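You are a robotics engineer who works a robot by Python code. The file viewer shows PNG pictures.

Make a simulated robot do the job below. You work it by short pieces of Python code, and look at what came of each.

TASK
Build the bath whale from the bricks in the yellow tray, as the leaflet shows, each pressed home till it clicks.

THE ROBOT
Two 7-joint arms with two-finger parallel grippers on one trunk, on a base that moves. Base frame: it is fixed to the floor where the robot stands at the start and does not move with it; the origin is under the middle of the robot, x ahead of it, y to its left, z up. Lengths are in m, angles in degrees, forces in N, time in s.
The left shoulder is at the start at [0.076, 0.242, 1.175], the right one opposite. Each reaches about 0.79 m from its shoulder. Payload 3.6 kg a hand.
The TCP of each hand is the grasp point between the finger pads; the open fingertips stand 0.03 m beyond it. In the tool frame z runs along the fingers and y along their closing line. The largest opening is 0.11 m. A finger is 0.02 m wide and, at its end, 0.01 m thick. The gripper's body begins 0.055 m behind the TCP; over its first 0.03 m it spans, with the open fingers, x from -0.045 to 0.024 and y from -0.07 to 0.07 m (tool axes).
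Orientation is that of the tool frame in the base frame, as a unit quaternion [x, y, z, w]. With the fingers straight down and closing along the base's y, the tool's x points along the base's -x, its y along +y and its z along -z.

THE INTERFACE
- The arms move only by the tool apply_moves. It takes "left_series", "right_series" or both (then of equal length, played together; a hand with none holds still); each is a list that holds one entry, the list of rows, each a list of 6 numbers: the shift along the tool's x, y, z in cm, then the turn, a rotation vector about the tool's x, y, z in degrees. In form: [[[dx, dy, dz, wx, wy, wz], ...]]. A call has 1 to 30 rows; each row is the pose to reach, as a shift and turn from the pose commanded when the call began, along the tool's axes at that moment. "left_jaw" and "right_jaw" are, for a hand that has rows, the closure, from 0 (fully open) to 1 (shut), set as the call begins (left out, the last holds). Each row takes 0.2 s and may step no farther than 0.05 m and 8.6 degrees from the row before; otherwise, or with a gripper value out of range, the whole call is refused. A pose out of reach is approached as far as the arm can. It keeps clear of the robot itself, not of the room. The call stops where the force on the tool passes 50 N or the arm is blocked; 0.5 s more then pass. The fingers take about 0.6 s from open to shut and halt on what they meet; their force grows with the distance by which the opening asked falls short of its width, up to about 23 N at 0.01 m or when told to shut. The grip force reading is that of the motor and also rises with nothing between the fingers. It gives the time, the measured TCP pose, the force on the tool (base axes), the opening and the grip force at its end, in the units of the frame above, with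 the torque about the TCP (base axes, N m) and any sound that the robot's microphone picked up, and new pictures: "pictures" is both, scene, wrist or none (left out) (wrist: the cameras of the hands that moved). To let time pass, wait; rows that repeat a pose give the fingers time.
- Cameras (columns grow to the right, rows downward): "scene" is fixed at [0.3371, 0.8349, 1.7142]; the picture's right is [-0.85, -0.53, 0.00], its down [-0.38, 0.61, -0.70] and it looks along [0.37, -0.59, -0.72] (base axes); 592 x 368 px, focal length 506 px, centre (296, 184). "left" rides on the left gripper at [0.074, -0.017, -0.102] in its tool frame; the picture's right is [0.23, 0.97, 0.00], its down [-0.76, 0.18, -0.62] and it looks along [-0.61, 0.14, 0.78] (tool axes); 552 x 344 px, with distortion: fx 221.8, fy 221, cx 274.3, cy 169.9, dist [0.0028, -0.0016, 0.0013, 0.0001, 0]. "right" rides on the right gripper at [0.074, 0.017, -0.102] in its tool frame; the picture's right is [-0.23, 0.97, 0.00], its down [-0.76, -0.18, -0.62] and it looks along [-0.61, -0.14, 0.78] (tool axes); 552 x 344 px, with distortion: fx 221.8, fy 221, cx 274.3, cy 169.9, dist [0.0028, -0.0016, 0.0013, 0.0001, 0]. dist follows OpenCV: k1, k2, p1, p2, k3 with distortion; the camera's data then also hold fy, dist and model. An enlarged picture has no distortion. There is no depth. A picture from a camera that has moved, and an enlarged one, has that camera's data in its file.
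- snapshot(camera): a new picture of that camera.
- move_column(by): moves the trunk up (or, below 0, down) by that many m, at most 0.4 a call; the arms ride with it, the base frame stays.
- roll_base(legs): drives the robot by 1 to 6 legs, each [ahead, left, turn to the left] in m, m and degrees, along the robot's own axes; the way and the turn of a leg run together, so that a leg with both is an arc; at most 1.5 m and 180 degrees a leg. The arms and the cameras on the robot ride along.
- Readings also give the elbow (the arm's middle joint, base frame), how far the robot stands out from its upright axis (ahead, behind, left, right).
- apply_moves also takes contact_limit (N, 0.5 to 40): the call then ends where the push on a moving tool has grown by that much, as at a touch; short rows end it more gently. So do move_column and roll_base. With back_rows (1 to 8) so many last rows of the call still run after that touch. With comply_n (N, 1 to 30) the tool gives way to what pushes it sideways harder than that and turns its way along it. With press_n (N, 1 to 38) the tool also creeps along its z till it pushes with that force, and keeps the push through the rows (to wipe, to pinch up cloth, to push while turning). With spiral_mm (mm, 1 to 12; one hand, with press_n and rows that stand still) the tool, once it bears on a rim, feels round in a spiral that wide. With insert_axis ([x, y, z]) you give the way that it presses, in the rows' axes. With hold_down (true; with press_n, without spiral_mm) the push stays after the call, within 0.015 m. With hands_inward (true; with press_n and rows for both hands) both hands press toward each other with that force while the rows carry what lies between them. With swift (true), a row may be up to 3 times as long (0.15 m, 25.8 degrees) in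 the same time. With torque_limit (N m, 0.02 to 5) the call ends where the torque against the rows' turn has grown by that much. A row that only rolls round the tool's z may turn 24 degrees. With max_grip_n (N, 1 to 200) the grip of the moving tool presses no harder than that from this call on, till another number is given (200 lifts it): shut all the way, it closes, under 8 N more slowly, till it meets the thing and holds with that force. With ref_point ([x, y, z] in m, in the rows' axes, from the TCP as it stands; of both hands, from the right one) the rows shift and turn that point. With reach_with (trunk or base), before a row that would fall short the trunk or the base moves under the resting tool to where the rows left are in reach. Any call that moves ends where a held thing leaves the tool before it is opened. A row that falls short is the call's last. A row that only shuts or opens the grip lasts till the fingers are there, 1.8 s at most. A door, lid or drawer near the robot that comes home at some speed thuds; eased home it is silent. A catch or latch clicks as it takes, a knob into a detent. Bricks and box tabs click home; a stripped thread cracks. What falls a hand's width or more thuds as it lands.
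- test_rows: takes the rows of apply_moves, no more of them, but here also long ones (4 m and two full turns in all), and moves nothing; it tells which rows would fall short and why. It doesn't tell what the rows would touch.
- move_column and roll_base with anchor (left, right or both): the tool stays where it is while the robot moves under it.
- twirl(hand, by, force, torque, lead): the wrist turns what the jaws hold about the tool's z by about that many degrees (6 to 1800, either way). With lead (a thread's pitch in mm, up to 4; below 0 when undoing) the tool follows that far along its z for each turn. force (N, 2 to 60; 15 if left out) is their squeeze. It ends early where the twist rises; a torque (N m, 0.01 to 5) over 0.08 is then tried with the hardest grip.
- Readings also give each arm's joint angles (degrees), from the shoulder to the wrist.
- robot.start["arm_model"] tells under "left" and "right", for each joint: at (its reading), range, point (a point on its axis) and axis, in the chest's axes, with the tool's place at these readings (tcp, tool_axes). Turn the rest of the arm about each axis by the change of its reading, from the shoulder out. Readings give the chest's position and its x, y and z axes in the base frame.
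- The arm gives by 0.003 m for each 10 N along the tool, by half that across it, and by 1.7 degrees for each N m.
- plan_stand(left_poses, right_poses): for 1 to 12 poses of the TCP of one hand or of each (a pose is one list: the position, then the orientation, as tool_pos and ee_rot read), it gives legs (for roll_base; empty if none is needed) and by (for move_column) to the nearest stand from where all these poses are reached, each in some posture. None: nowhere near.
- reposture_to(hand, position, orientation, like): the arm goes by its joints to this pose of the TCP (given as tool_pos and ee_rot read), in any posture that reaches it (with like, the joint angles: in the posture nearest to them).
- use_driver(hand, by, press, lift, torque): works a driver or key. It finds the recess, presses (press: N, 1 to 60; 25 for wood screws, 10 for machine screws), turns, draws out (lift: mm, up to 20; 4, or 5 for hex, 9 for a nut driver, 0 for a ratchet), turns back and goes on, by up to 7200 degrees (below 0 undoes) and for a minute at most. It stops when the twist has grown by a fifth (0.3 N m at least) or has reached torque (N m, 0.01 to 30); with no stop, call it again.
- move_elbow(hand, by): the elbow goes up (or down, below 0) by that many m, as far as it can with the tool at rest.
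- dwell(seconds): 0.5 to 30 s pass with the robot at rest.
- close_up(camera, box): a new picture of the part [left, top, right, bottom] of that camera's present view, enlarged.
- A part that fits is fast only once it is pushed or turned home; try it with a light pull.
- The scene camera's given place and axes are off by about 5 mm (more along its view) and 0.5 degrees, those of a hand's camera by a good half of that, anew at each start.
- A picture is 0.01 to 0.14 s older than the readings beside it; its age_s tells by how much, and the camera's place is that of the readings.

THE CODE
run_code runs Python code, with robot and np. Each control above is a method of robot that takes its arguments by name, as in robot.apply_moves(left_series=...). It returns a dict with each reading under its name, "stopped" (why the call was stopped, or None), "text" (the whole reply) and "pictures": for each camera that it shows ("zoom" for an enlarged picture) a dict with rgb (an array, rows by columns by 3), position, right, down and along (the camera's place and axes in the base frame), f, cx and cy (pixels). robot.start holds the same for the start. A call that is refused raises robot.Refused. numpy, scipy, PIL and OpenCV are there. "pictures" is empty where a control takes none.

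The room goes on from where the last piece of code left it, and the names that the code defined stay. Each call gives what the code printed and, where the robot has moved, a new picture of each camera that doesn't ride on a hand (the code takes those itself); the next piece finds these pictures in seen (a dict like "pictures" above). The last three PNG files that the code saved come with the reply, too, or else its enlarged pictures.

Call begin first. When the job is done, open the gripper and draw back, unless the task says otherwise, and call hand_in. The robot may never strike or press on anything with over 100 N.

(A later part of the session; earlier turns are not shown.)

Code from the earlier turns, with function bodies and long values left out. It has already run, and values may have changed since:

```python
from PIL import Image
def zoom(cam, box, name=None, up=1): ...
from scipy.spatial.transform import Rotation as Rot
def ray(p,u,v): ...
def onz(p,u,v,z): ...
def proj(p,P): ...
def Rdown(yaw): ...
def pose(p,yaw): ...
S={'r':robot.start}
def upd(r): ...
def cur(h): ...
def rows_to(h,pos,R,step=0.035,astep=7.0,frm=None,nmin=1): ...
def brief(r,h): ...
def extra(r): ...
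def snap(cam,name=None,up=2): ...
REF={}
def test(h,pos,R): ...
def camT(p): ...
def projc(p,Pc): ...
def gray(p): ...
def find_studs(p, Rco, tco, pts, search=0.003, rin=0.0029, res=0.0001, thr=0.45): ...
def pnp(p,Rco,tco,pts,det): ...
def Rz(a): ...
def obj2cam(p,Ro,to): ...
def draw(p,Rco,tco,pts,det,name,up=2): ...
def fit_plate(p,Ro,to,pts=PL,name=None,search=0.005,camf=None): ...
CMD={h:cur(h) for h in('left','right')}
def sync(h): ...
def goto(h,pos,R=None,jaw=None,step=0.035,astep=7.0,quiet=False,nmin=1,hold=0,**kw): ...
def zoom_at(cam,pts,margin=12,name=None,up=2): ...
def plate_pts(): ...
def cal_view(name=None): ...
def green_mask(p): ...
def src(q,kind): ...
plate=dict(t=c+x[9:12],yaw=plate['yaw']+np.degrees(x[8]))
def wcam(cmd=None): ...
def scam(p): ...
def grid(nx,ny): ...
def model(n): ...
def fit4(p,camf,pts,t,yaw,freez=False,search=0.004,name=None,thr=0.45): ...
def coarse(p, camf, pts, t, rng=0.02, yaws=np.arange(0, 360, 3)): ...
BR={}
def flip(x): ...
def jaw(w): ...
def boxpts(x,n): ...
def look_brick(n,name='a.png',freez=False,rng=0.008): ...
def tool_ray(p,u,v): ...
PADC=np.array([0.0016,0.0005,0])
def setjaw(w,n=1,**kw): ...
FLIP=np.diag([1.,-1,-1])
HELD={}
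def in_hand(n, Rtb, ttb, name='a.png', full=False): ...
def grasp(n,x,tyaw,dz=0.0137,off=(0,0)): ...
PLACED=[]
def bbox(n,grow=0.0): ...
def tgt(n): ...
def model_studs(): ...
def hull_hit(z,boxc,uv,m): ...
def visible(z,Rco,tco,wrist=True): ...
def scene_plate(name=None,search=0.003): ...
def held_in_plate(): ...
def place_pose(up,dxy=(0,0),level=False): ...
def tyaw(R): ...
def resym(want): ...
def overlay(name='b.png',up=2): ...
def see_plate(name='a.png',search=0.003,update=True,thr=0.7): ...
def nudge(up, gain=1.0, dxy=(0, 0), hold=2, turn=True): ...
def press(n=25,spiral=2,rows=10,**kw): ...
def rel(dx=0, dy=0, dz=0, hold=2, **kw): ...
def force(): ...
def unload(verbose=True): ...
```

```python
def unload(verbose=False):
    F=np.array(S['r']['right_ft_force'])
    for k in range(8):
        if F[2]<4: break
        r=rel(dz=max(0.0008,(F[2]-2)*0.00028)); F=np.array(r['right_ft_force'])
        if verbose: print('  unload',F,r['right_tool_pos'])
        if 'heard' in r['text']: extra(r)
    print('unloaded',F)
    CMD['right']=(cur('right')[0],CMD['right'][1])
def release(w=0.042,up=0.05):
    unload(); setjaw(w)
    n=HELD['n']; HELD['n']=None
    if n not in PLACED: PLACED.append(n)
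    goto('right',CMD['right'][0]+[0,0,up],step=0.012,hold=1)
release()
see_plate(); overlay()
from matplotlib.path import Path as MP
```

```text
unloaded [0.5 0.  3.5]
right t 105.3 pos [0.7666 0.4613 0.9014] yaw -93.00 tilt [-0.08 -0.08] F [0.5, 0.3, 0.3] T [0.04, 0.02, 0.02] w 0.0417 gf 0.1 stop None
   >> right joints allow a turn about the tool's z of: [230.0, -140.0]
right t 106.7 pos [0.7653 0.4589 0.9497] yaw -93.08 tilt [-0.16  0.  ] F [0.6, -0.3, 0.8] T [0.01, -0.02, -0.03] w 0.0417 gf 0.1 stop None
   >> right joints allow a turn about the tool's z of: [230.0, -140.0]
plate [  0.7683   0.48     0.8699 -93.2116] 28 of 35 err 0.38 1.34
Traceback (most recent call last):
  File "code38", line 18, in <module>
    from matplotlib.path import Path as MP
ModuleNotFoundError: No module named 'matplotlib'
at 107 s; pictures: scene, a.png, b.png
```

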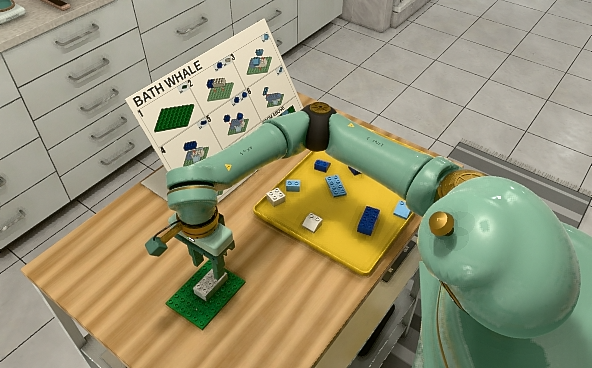

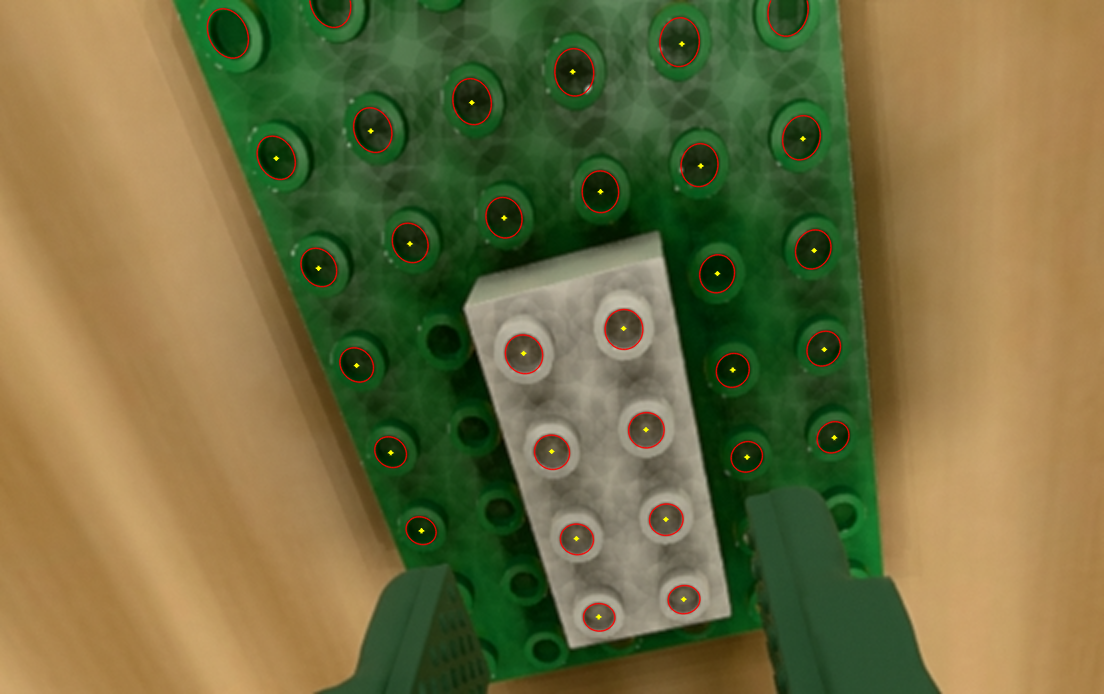

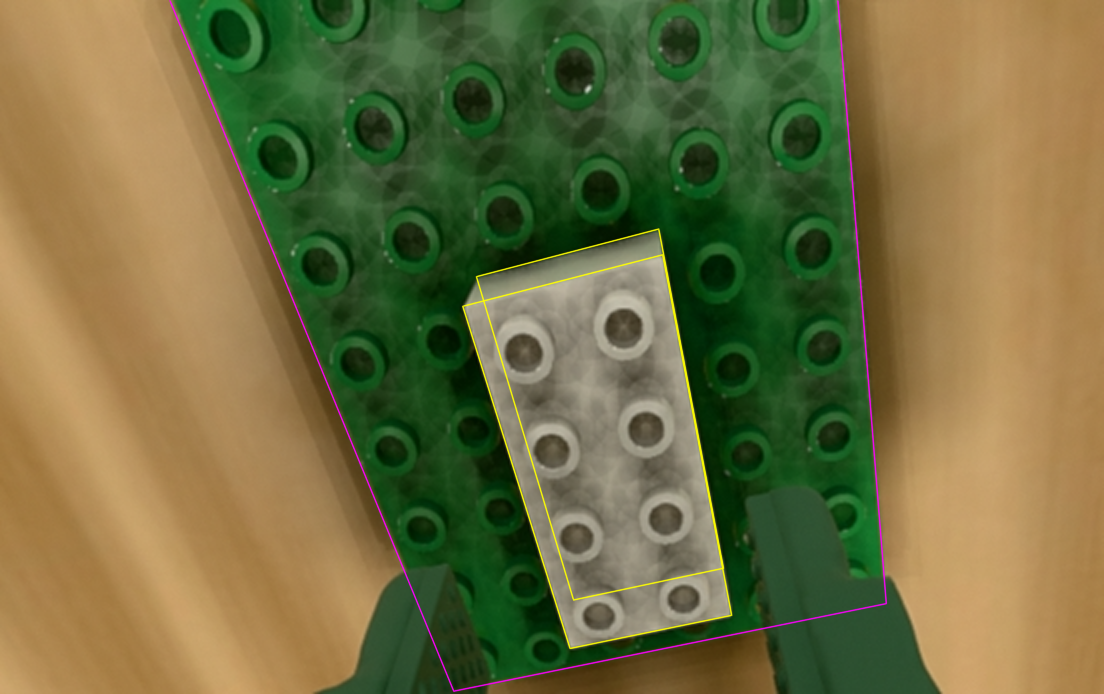

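```python
ZT=1.0
def travel(pos,R,jw=None,zt=None):
    zt=zt or ZT
    p=CMD['right'][0]
    if p[2]<zt-0.003: goto('right',[p[0],p[1],zt],quiet=True,step=0.02)
    if not isinstance(R,Rot): R=Rdown(R)
    goto('right',[pos[0],pos[1],zt],R,jaw=jw,step=0.03,quiet=True)
    return goto('right',pos,R,step=0.02,hold=1)
def approach(n,ty,w=0.050):
    x=BR[n]; a=ty-x[3]
    travel([x[0],x[1],x[2]+0.06],ty,jaw(w))
    y=look_brick(n,name='b.png'); BR[n]=y
    return y,a
def closer(n,a,off=(0,0),h=0.034,freez=True):
    y=BR[n]; R=Rdown(y[3]+a); c=y[:3]+Rz(y[3])@np.array([off[0],off[1],0])
    goto('right',c+[0,0,h]-R.apply(PADC),R,step=0.015,hold=2)
    y=look_brick(n,freez=freez and len(model(n))>2,rng=0.004); BR[n]=y; return y
BR['db22a'][2]=0.884
y,a=approach('db22a',BR['db22a'][3]-180)
y=closer('db22a',a)
```

```text
right t 112.9 pos [0.6712 0.0131 0.9427] yaw -123.28 tilt [-0.16  0.05] F [0.2, -0.3, -0.2] T [0.0, 0.03, 0.02] w 0.0497 gf 0.1 stop None
   >> right joints allow a turn about the tool's z of: [270.0, -100.0]
db22a score 0.90 [ 0.6765  0.0126  0.884  57.0401] change [ 2.9394 -0.7917  0.     -0.0304] 4 err 0.86
right t 113.8 pos [0.6746 0.0104 0.9158] yaw -123.28 tilt [-0.36  0.19] F [0.5, -0.8, -0.2] T [0.03, 0.01, 0.03] w 0.0497 gf 0.1 stop None
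   >> right joints allow a turn about the tool's z of: [270.0, -110.0]
db22a score 0.90 [ 0.6758  0.0138  0.8862 57.1953] change [-0.7535  1.1987  2.1795  0.1552] 4 err 0.26
at 114 s; pictures: scene, b.png, a.png
```

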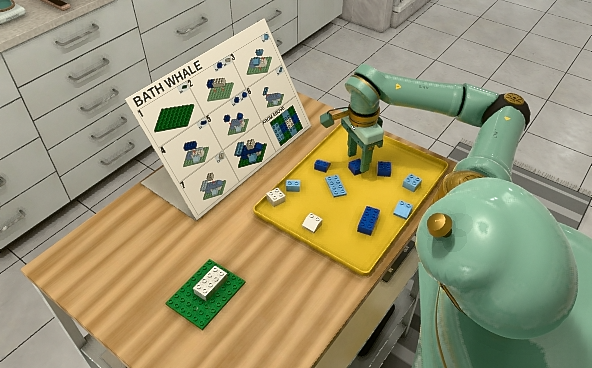

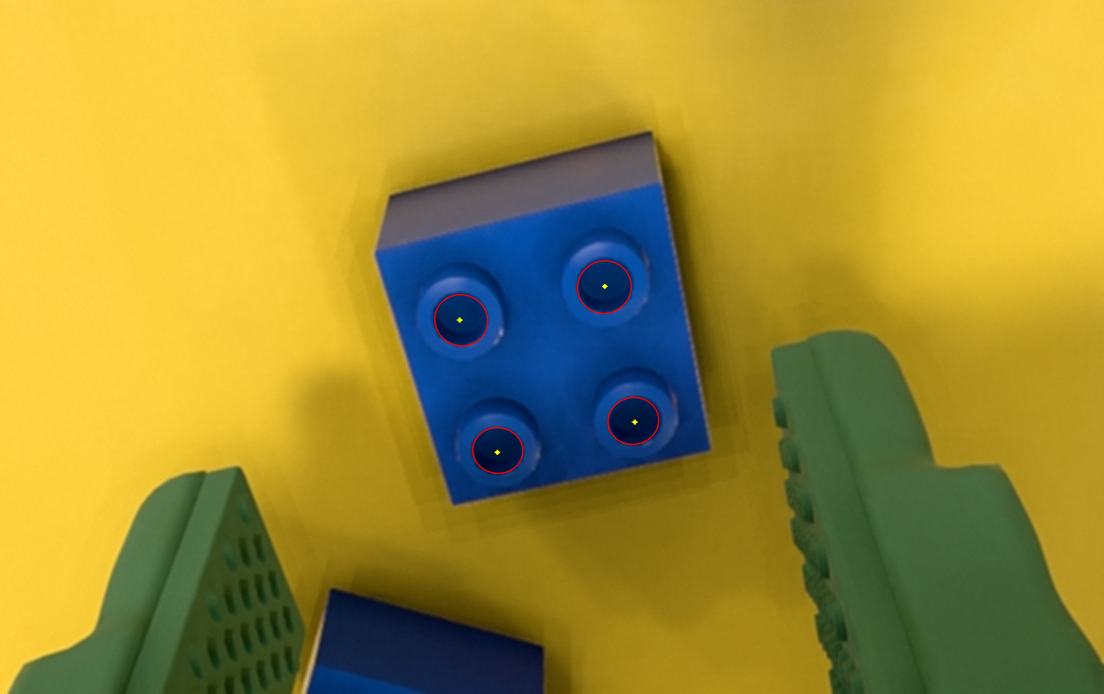

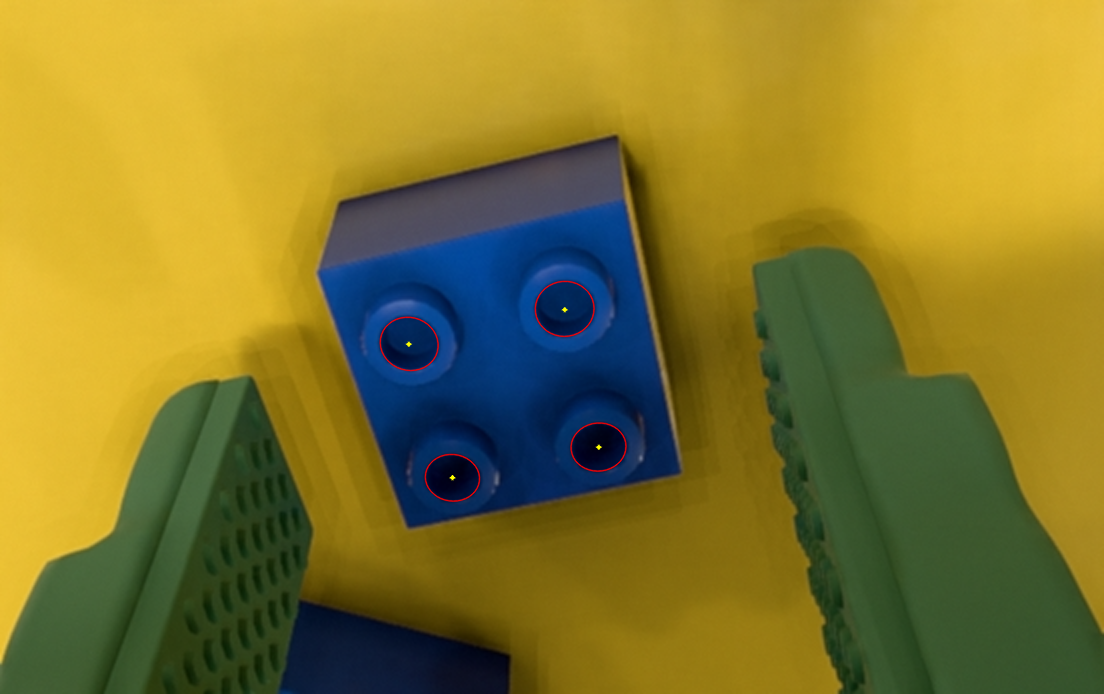

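```python
grasp('db22a',y,y[3]+a,dz=0.0165)
goto('right',CMD['right'][0]+[0,0,0.04],step=0.012,hold=1,quiet=True)
in_hand('db22a',HELD['R'],HELD['t'],name=None)
resym(-93)
p,R=place_pose(0.035,dxy=(-0.002,0),level=True)
travel(p,R)
in_hand('db22a',HELD['R'],HELD['t'],name='b.png')
see_plate(search=0.004); held_in_plate()
```

```text
right t 114.7 pos [0.6723 0.0115 0.9011] yaw -123.13 tilt [-0.47  0.14] F [-1.3, 0.4, 0.4] T [0.0, -0.01, 0.04] w 0.0497 gf 0.1 stop None
   >> right joints allow a turn about the tool's z of: [270.0, -110.0]
right t 115.8 pos [0.6725 0.0112 0.9012] yaw -123.13 tilt [0. 0.] F [0.2, 0.8, 0.5] T [-0.02, -0.02, 0.02] w 0.0306 gf 23.2 stop None
   >> right joints allow a turn about the tool's z of: [270.0, -110.0]
in hand db22a [ 1.8515  0.0677 16.5941] yaw 0.20 4 err 0.20
   6dof [ 1.91    0.0834 16.4913] [ 0.2155 -0.1807 -0.1167] err 0.13
resym (np.float64(0.4102973777334), 180)
right t 123.7 pos [0.7708 0.5119 0.9396] yaw -93.73 tilt [-0.16  0.01] F [-0.4, 0.7, 0.0] T [-0.01, -0.01, 0.02] w 0.0306 gf 22.8 stop None
   >> right joints allow a turn about the tool's z of: [230.0, -140.0]
in hand db22a [ 2.2852  0.2244 16.191 ] yaw -180.05 4 err 0.44
   6dof [ 2.1419  0.1808 16.4505] [-179.8614   -0.7314    0.6182] err 0.11
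plate [  0.7673   0.4781   0.8692 -92.8962] 11 of 13 err 0.30 0.51
   held vs target (mm) [-4.3193  1.1888 36.1477] turn ZYX [-0.5616  0.      0.    ]
at 124 s; pictures: scene, b.png, a.png
```

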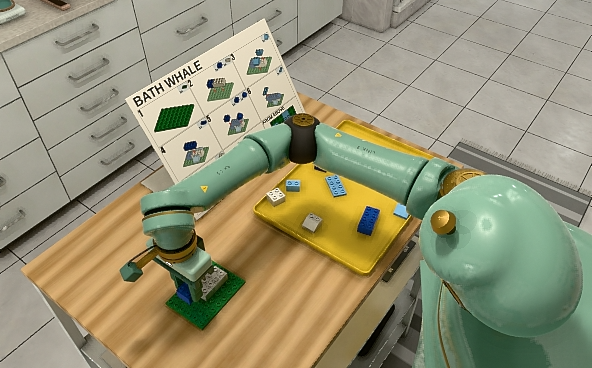

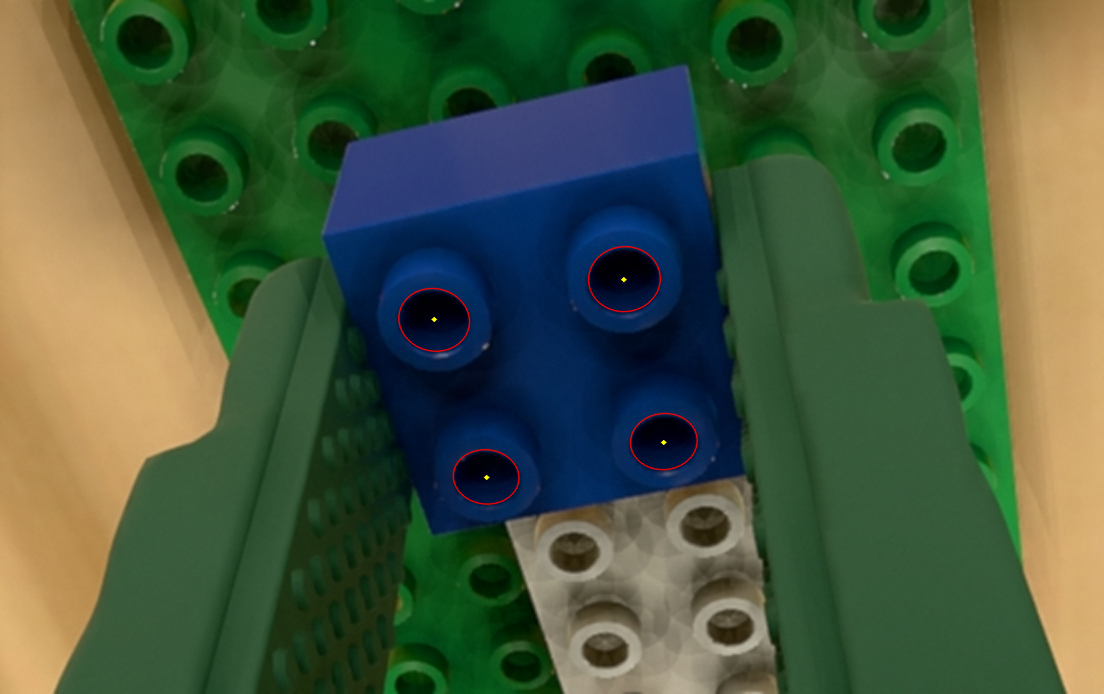

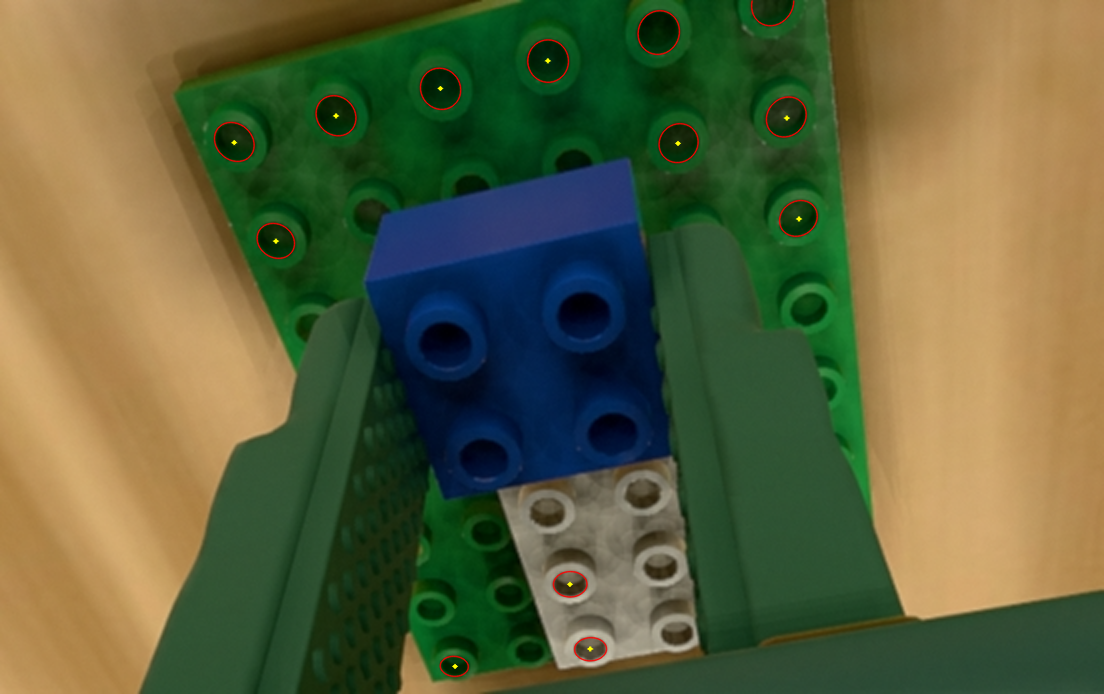

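```python
HELD['t']=np.array([0.00205,0.00015,0.0165]); HELD['R']=FLIP@Rz(180.05)
nudge(0.024,dxy=(-0.0025,0)); see_plate(name=None); held_in_plate()
nudge(0.010,dxy=(-0.002,0)); see_plate(name=None); held_in_plate()
nudge(0.0065,dxy=(-0.0003,0),gain=0.8); see_plate(); held_in_plate(); brief(S['r'],'right'); overlay()
```

```text
plate [  0.7673   0.4797   0.8689 -92.9261] 9 of 13 err 0.25 0.45
   held vs target (mm) [-0.9547  0.0669 24.2546] turn ZYX [0.0299 0.     0.    ]
plate [  0.7679   0.4796   0.8697 -92.9596] 7 of 12 err 0.35 0.42
   held vs target (mm) [-2.0331 -0.6136  9.2217] turn ZYX [0.0335 0.     0.    ]
plate [  0.768    0.4797   0.8699 -93.0091] 7 of 12 err 0.19 0.30
   held vs target (mm) [-0.5022 -0.239   6.3527] turn ZYX [0.0495 0.     0.    ]
right t 126.2 pos [0.7692 0.5095 0.9114] yaw -93.32 tilt [0. 0.] F [0.1, 0.8, -0.1] T [0.02, 0.0, -0.02] w 0.0306 gf 23.0 stop None
at 126 s; pictures: scene, a.png, b.png
```

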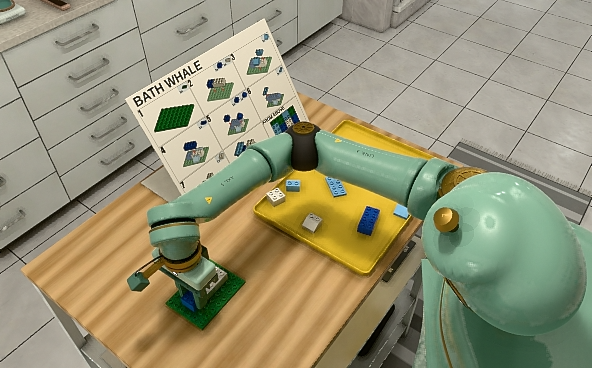

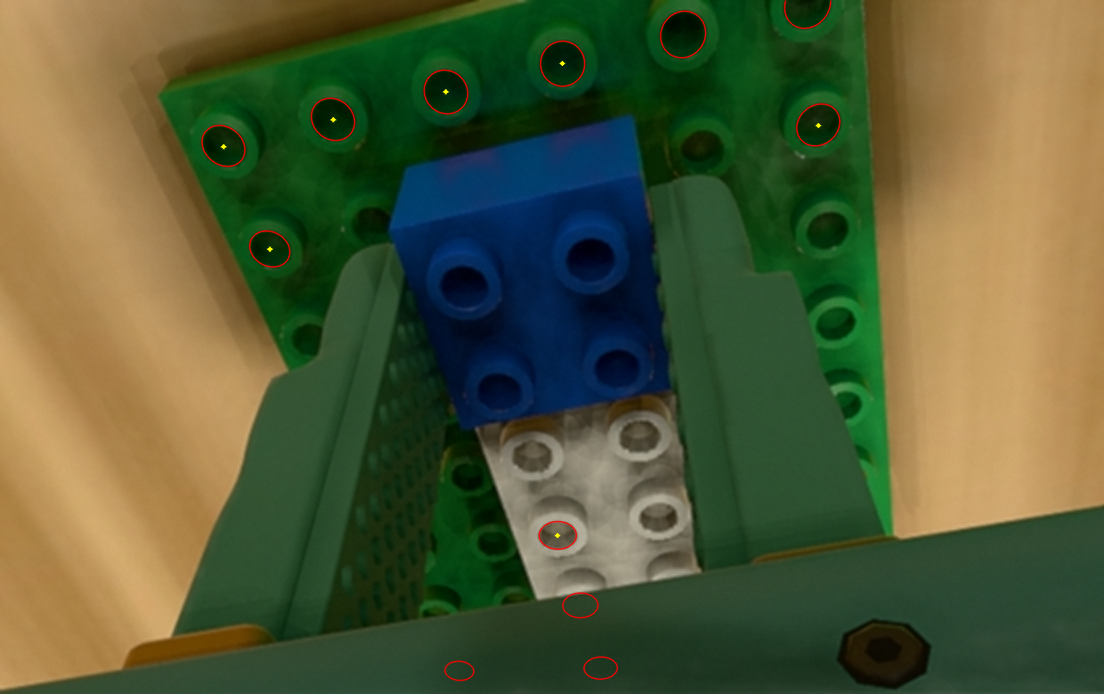

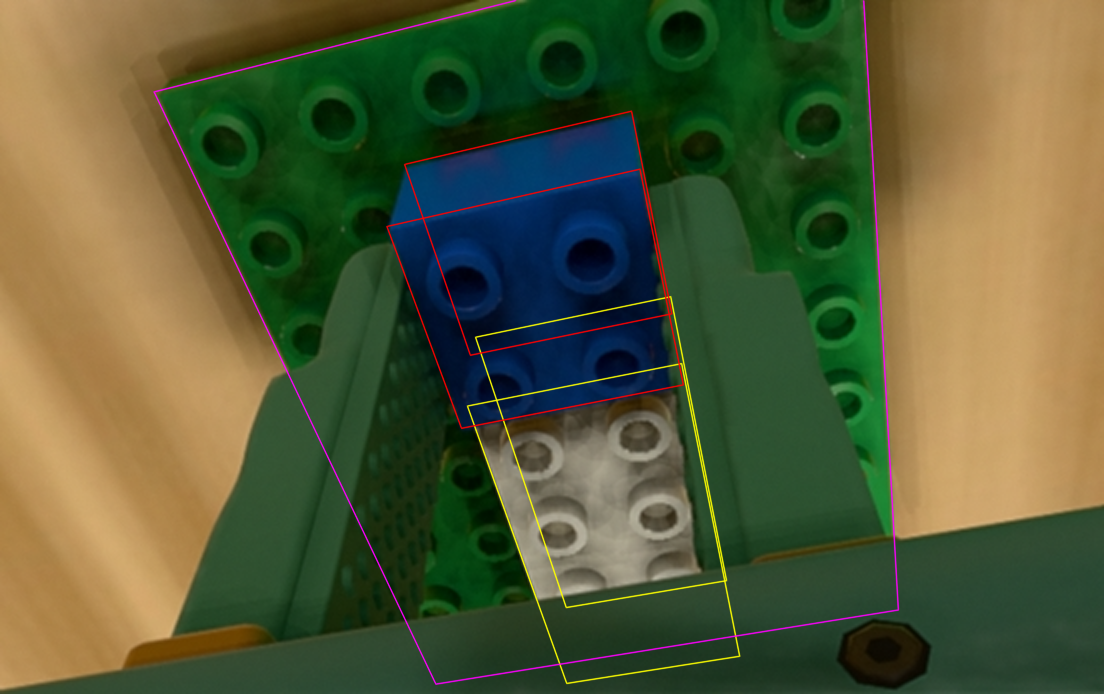

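```python
r=press(7,0,rows=6)
see_plate(); held_in_plate()
```

```text
right t 127.6 pos [0.7698 0.5099 0.9077] yaw -93.32 tilt [-0.08 -0.08] F [-0.6, -0.4, 7.0] T [-0.12, 0.09, 0.02] w 0.0306 gf 22.7 stop None
   >> right joints allow a turn about the tool's z of: [230.0, -140.0]
plate [  0.7684   0.4792   0.8684 -92.9511] 10 of 15 err 0.22 0.34
   held vs target (mm) [-0.7947 -0.0766  3.5815] turn ZYX [-0.0085  0.      0.    ]
at 128 s; pictures: scene, a.png
```

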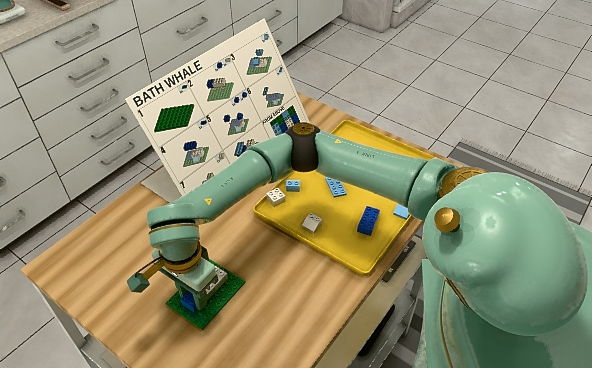

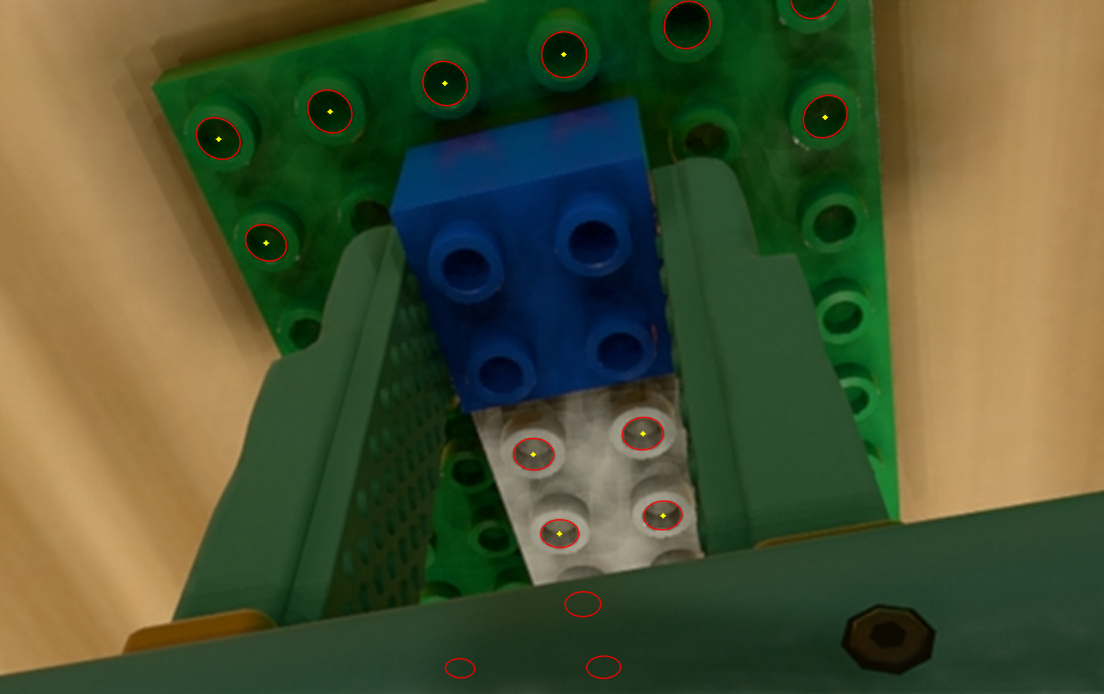

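```python
def press_shift(n,dXY,rows=6,**kw):
    d=CMD['right'][1].inv().apply(Rz(plate['yaw'])@np.array([dXY[0],dXY[1],0]))*100
    R_=[[float(d[0]*min(1,(k+1)/3)),float(d[1]*min(1,(k+1)/3)),0,0,0,0] for k in range(rows)]
    r=upd(robot.apply_moves(right_series=[R_],press_n=n,**kw)); brief(r,'right'); extra(r)
    CMD['right']=(cur('right')[0],CMD['right'][1]); return r
def check(name='a.png'):
    in_hand(HELD['n'],HELD['R'],HELD['t'],name=None); see_plate(name=name); held_in_plate()
press_shift(10,(0.001,0)); check()
```

```text
right t 129.0 pos [0.7697 0.5098 0.9077] yaw -93.32 tilt [0. 0.] F [1.4, 1.5, 9.9] T [-0.09, 0.04, 0.05] w 0.0306 gf 23.0 stop None
   >> right joints allow a turn about the tool's z of: [230.0, -140.0]
in hand db22a [ 2.3051  0.2236 16.2007] yaw -180.11 4 err 0.51
   6dof [ 2.1138  0.1713 16.5351] [-179.8845   -0.9194    0.7119] err 0.20
plate [  0.7684   0.4791   0.8684 -92.9583] 9 of 14 err 0.18 0.37
   held vs target (mm) [-1.0587 -0.0371  3.9116] turn ZYX [-0.1634  0.      0.    ]
at 129 s; pictures: scene, a.png
```

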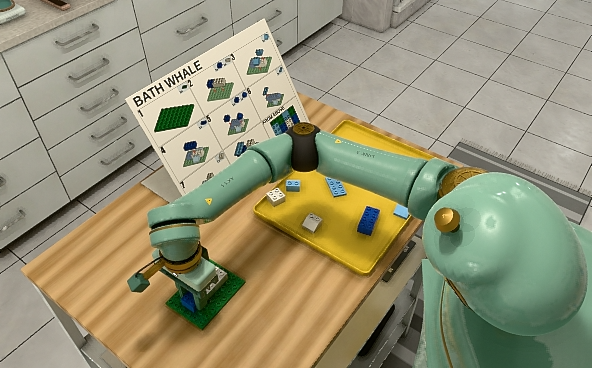

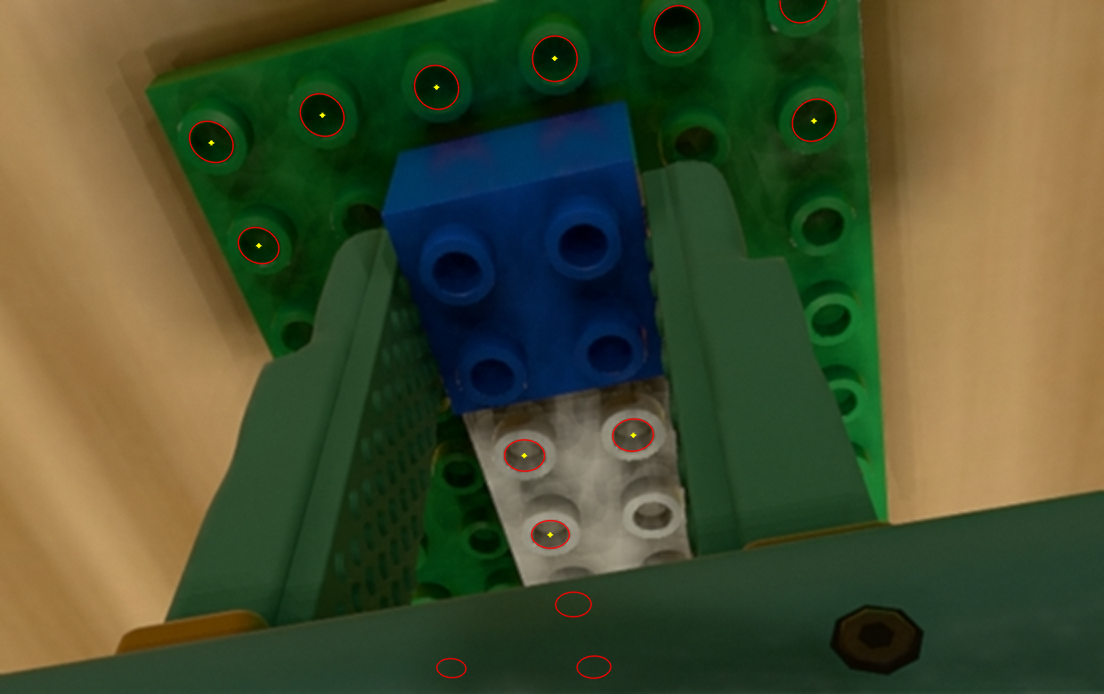

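```python
HELD['t']=np.array([0.00205,0.00015,0.0165]); HELD['R']=FLIP@Rz(180.05)
unload(); rel(dz=0.003); brief(S['r'],'right')
see_plate(name=None); held_in_plate()
nudge(0.0055,dxy=(0.0003,0),gain=0.8); see_plate(name=None); held_in_plate(); brief(S['r'],'right')
```

```text
unloaded [-0.2  1.   3.3]
right t 131.1 pos [0.7704 0.5069 0.911 ] yaw -93.32 tilt [0. 0.] F [-0.4, -0.6, 0.6] T [-0.02, -0.01, 0.02] w 0.0306 gf 23.2 stop None
plate [  0.7677   0.478    0.8674 -92.9315] 8 of 12 err 0.15 0.29
   held vs target (mm) [0.089  0.3861 6.2561] turn ZYX [-0.0281  0.      0.    ]
plate [  0.768    0.4777   0.8678 -92.9454] 8 of 13 err 0.22 0.35
   held vs target (mm) [-0.0023 -0.208   5.1763] turn ZYX [0.0139 0.     0.    ]
right t 131.8 pos [0.7685 0.5075 0.9097] yaw -93.32 tilt [0. 0.] F [-0.4, -0.3, -0.2] T [0.01, -0.01, -0.03] w 0.0306 gf 23.0 stop None
at 132 s; pictures: scene, 280_zoom.png, 283_zoom.png
```

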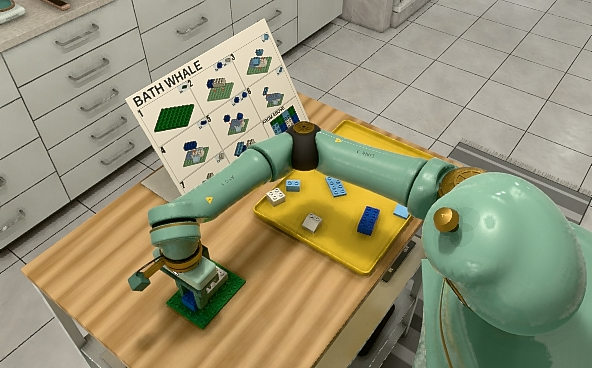

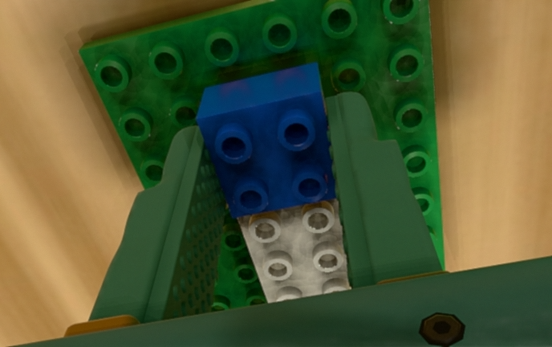

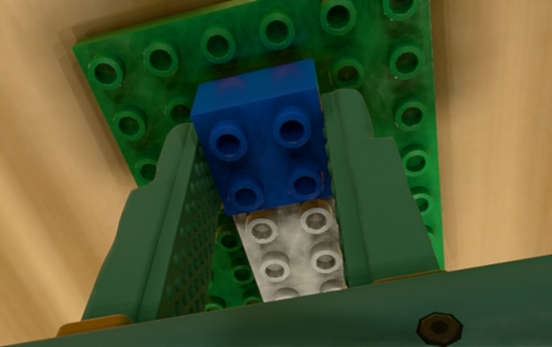

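```python
r=press(8,0,rows=6)
see_plate(); held_in_plate()
```

```text
right t 133.2 pos [0.769  0.508  0.9066] yaw -93.32 tilt [0. 0.] F [-0.9, -1.9, 7.1] T [-0.05, -0.03, -0.02] w 0.0306 gf 22.9 stop None
   >> right joints allow a turn about the tool's z of: [230.0, -140.0]
plate [  0.7678   0.4782   0.8685 -92.9597] 9 of 14 err 0.17 0.29
   held vs target (mm) [ 0.1602 -0.1599  2.4433] turn ZYX [0.0282 0.     0.    ]
at 133 s; pictures: scene, a.png
```

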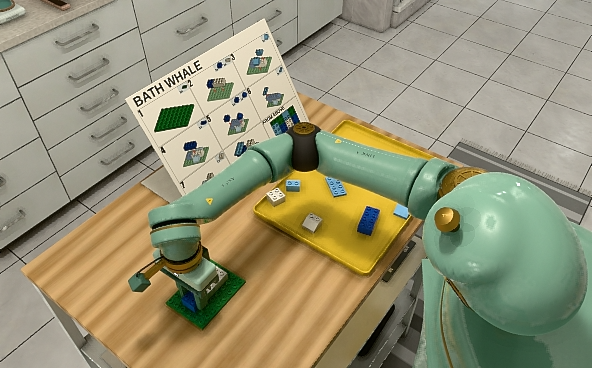

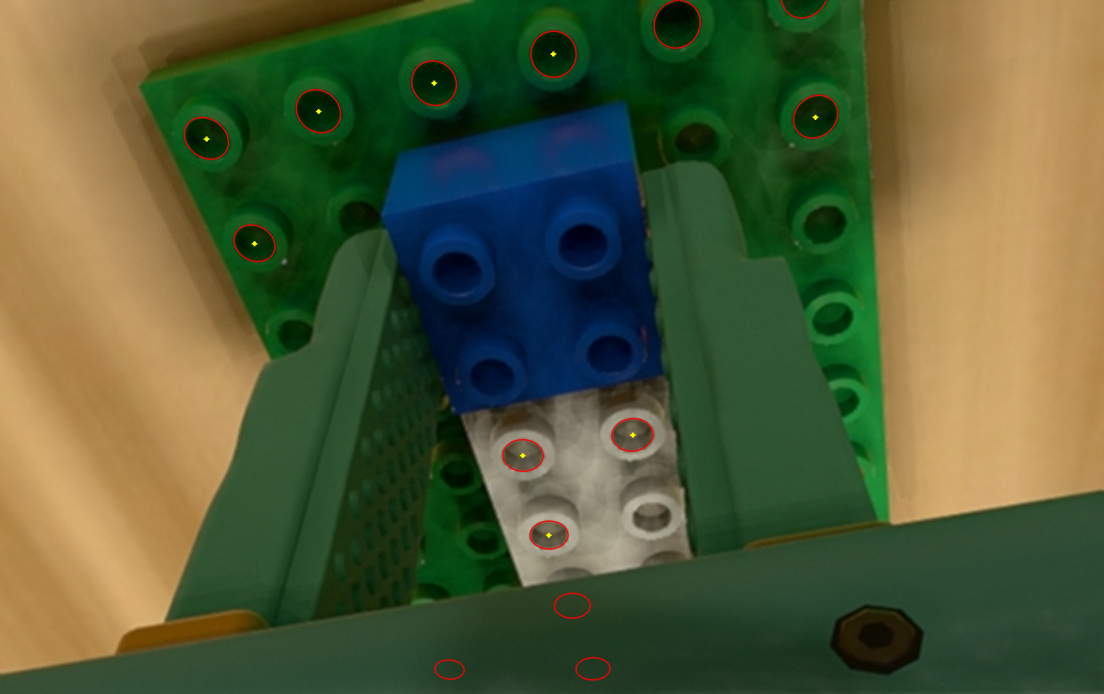

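```python
r=press(24,0,rows=8); check()
```

```text
right t 135.0 pos [0.7693 0.5077 0.9031] yaw -93.32 tilt [0.25 0.07] F [2.2, -3.8, 23.5] T [-0.15, -0.01, 0.04] w 0.0306 gf 23.0 stop None
   >> right joints allow a turn about the tool's z of: [230.0, -140.0] | heard: click
in hand db22a [ 2.3414  0.3129 16.0435] yaw -180.03 4 err 0.44
   6dof [ 2.0695  0.2377 16.5199] [-179.9232   -1.0518    0.1866] err 0.17
plate [  0.7681   0.478    0.8682 -92.8629] 10 of 15 err 0.27 0.40
   held vs target (mm) [-0.0731  0.0233 -0.3396] turn ZYX [-0.1513  0.      0.    ]
at 135 s; pictures: scene, a.png
```

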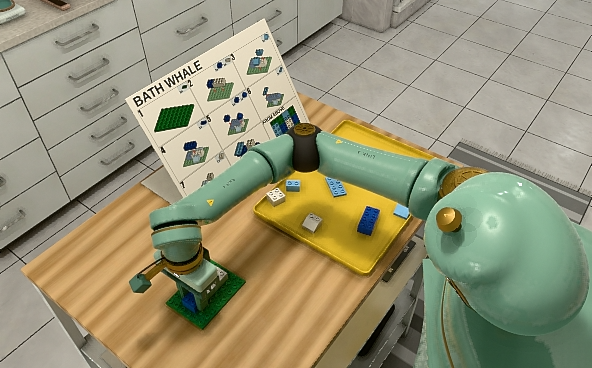

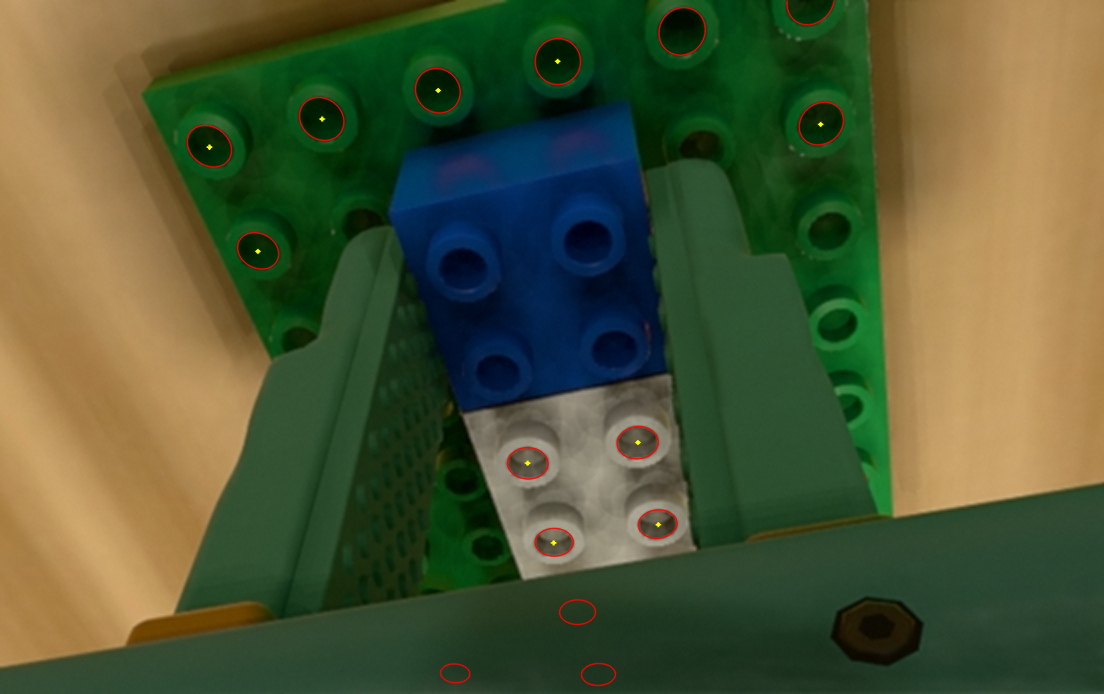

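```python
release()
see_plate(name=None)
n='lb_slopeB'; BR[n][3]-=360; print(BR[n])
y,a=approach(n,BR[n][3],w=0.044)
pw=snap('right'); zw=zoom('right',[150,0,420,170],'a.png',2); cfw=wcam()
zs=REF['w22']; Image.fromarray(zs['rgb']).resize((1184,736),Image.LANCZOS).save('c.png')
```

```text
unloaded [-1.2  0.4  3.2]
right t 139.3 pos [0.7689 0.5072 0.9021] yaw -93.16 tilt [-0.17 -0.16] F [0.1, -0.2, 0.5] T [0.01, -0.03, 0.0] w 0.0413 gf 0.0 stop None
   >> right joints allow a turn about the tool's z of: [230.0, -140.0]
right t 140.7 pos [0.7697 0.5068 0.9532] yaw -93.24 tilt [-0.17 -0.16] F [0.1, 0.4, -0.6] T [0.03, -0.04, 0.02] w 0.0413 gf 0.1 stop None
   >> right joints allow a turn about the tool's z of: [230.0, -140.0]
plate [  0.7671   0.4782   0.8689 -92.9573] 24 of 26 err 0.16 0.61
[  0.7752   0.144    0.885  -60.8724]
right t 145.9 pos [0.7741 0.1457 0.9439] yaw -61.18 tilt [-0.26  0.02] F [-0.1, -0.6, -0.3] T [0.0, -0.01, 0.03] w 0.0439 gf 0.0 stop None
   >> right joints allow a turn about the tool's z of: [280.0, -50.0]
lb_slopeB score 0.95 [  0.7764   0.1421   0.885  -61.1491] change [ 1.1918 -1.848   0.     -0.2766] 2 err 0.27
at 146 s; pictures: scene, b.png, a.png, c.png
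```

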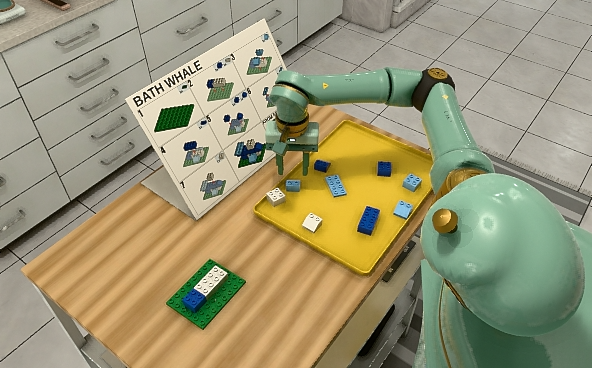

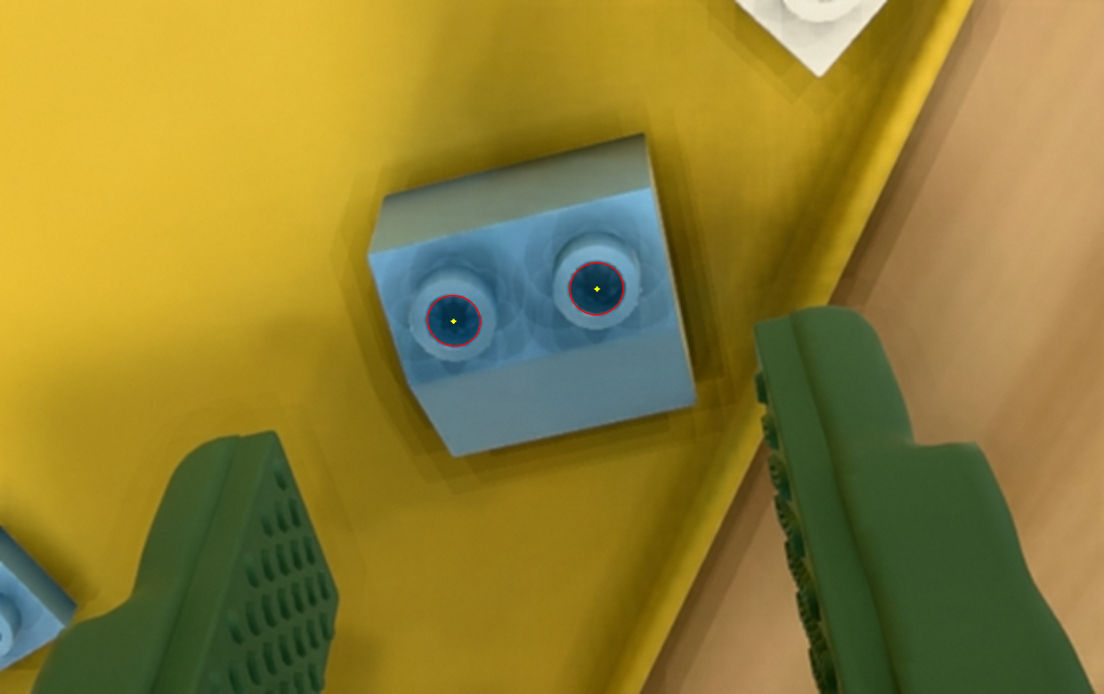

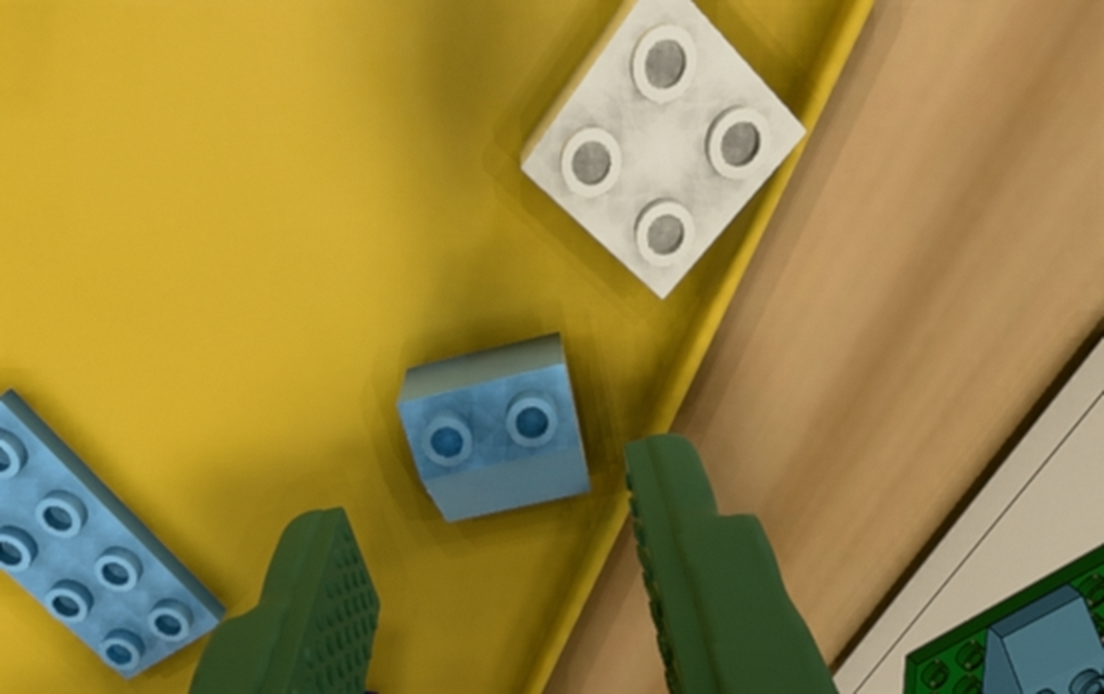

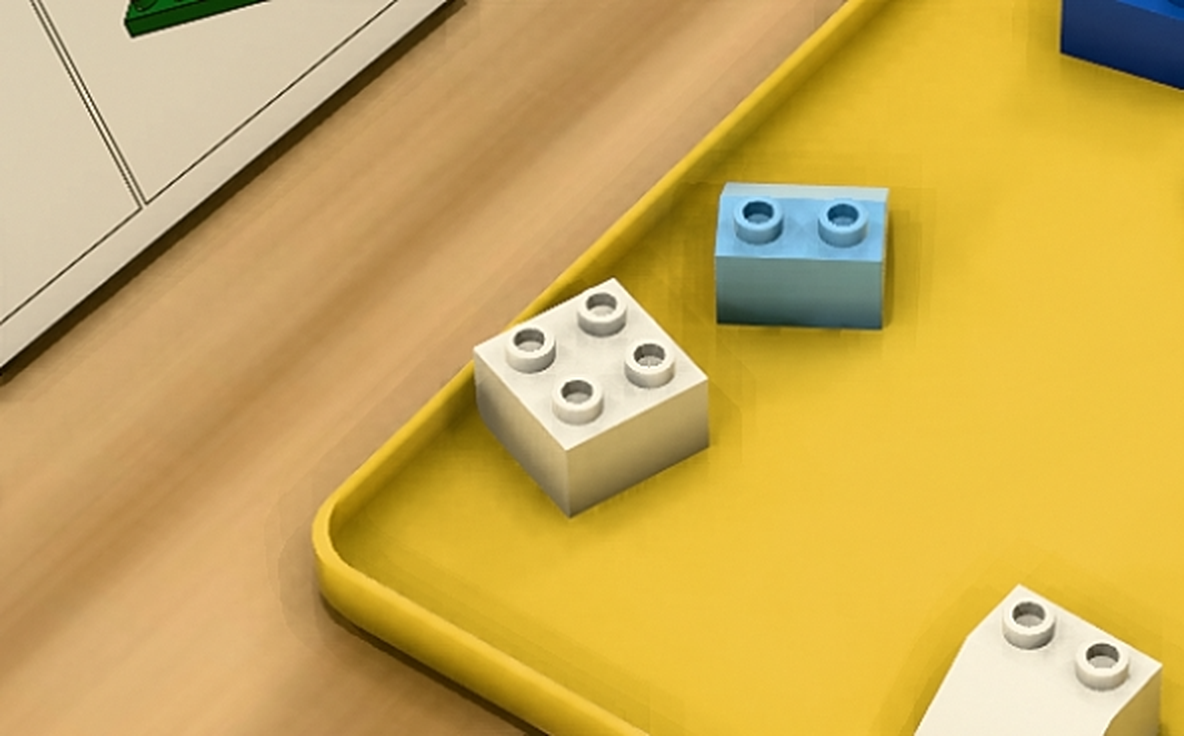

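```python
def onzc(p,cf,u,v,z_):
    d=cf[0]@np.array([(u-p['cx'])/p['f'],(v-p['cy'])/p['f'],1]); return cf[1]+d*(z_-cf[1][2])/d[2]
for z_ in(0.862,0.866,0.870,0.874):
    A=np.array([onzc(zw,cfw,u/2,v/2,z_) for u,v in[(874,0),(670,430),(543,694)]]); Bp=np.array([onzc(zs,scam(zs),u/2,v/2,z_) for u,v in[(848,0),(560,275),(330,497)]])
    ka=np.polyfit(A[:,1],A[:,0],1); kb=np.polyfit(Bp[:,1],Bp[:,0],1)
    print(z_,np.polyval(ka,[0.15,0.2]),np.polyval(kb,[0.15,0.2]))
def finger_corners(c,ty,w,t=0.011):
    R=Rdown(ty); return np.array([c+R.apply([a,s*b,0]) for s in(-1,1) for a in(-0.01,0.01) for b in(w/2,w/2+t)])[:,:2]
y=BR['lb_slopeB']; c=y[:3]+Rz(y[3])@[-0.003,0,0]
print(finger_corners(c,y[3],0.040))
```

```text
0.862 [0.8114 0.8144] [0.8119 0.8155]
0.866 [0.8102 0.8131] [0.8095 0.813 ]
0.87 [0.8089 0.8118] [0.807  0.8105]
0.874 [0.8076 0.8106] [0.8045 0.8081]
[[0.7623 0.1263]
 [0.7527 0.121 ]
 [0.7526 0.1439]
 [0.743  0.1385]
 [0.7973 0.1456]
 [0.807  0.1509]
 [0.7877 0.1632]
 [0.7973 0.1685]]
at 146 s; pictures: none, as the robot has not moved
```

```python
def goto(h,pos,R=None,jaw=None,step=0.035,astep=7.0,quiet=False,nmin=1,hold=0,**kw):
    if R is None: R=CMD[h][1]
    elif not isinstance(R,Rot): R=Rdown(R)
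    while True:
        rows=rows_to(h,pos,R,step,astep,frm=CMD[h],nmin=nmin)
        rows=rows+[rows[-1]]*hold
        last=len(rows)<=30
        a={h+'_series':[rows[:30]]}
        if jaw is not None: a[h+'_jaw']=float(jaw)
        r=upd(robot.apply_moves(**a,**kw))
        w=np.array(rows[:30][-1]); p0,R0=CMD[h]
        CMD[h]=(p0+R0.apply(w[:3]/100),R0*Rot.from_rotvec(w[3:],degrees=True))
        dev=np.linalg.norm(CMD[h][0]-cur(h)[0]); adev=np.degrees((CMD[h][1].inv()*cur(h)[1]).magnitude())
        if r['stopped'] or dev>0.008 or adev>2:
            print('RESYNC dev',dev,adev); CMD[h]=(cur(h)[0],cur(h)[1] if adev>1 else CMD[h][1]); quiet=False; r['bad']=True; break
        if last: break
    if not quiet or 'heard' in r['text']: brief(r,h); extra(r)
    return r
def extra(r):
    keys=['time_s','left_','right_','trunk travel','robot x','stands out','chest ']
    L=[l.replace("joints allow a turn about the tool's z of",'roll') for l in r['text'].split('\n') if not any(l.startswith(k) for k in keys)]
    if L: print('   >>',' | '.join(L))
def grasp(n,x,tyaw,dz=0.0165,off=(0,0),**kw):
    R=Rdown(tyaw); c=x[:3]+Rz(x[3])@np.array([off[0],off[1],0])
    r=goto('right',c+[0,0,dz]-R.apply(PADC),R,step=0.004,hold=1,contact_limit=4)
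    if r.get('bad'): raise RuntimeError('touch on the way down')
    setjaw(0,**kw)
    p,R=CMD['right']
    HELD.update(n=n,R=R.as_matrix().T@Rz(x[3]),t=R.inv().apply(x[:3]-p))
setjaw(0.040)
y=closer(n,a,off=(-0.003,0))
print(CMD['right'][0]-cur('right')[0])
```

```text
right t 146.8 pos [0.7745 0.144  0.944 ] yaw -61.18 tilt [-0.26  0.02] F [0.0, 0.7, -0.7] T [0.02, -0.02, -0.02] w 0.04 gf 0.0 stop None
   >> right roll: [280.0, -50.0]
right t 148.1 pos [0.774  0.143  0.9174] yaw -61.18 tilt [-0.16 -0.04] F [0.1, 0.2, -0.3] T [0.0, 0.0, 0.0] w 0.04 gf 0.0 stop None
   >> right roll: [280.0, -60.0]
lb_slopeB score 0.93 [  0.7764   0.1433   0.885  -61.5302] change [-0.0772  1.22    0.     -0.3812] 2 err 0.21
[0.0013 0.0001 0.0016]
at 148 s; pictures: scene, a.png
```

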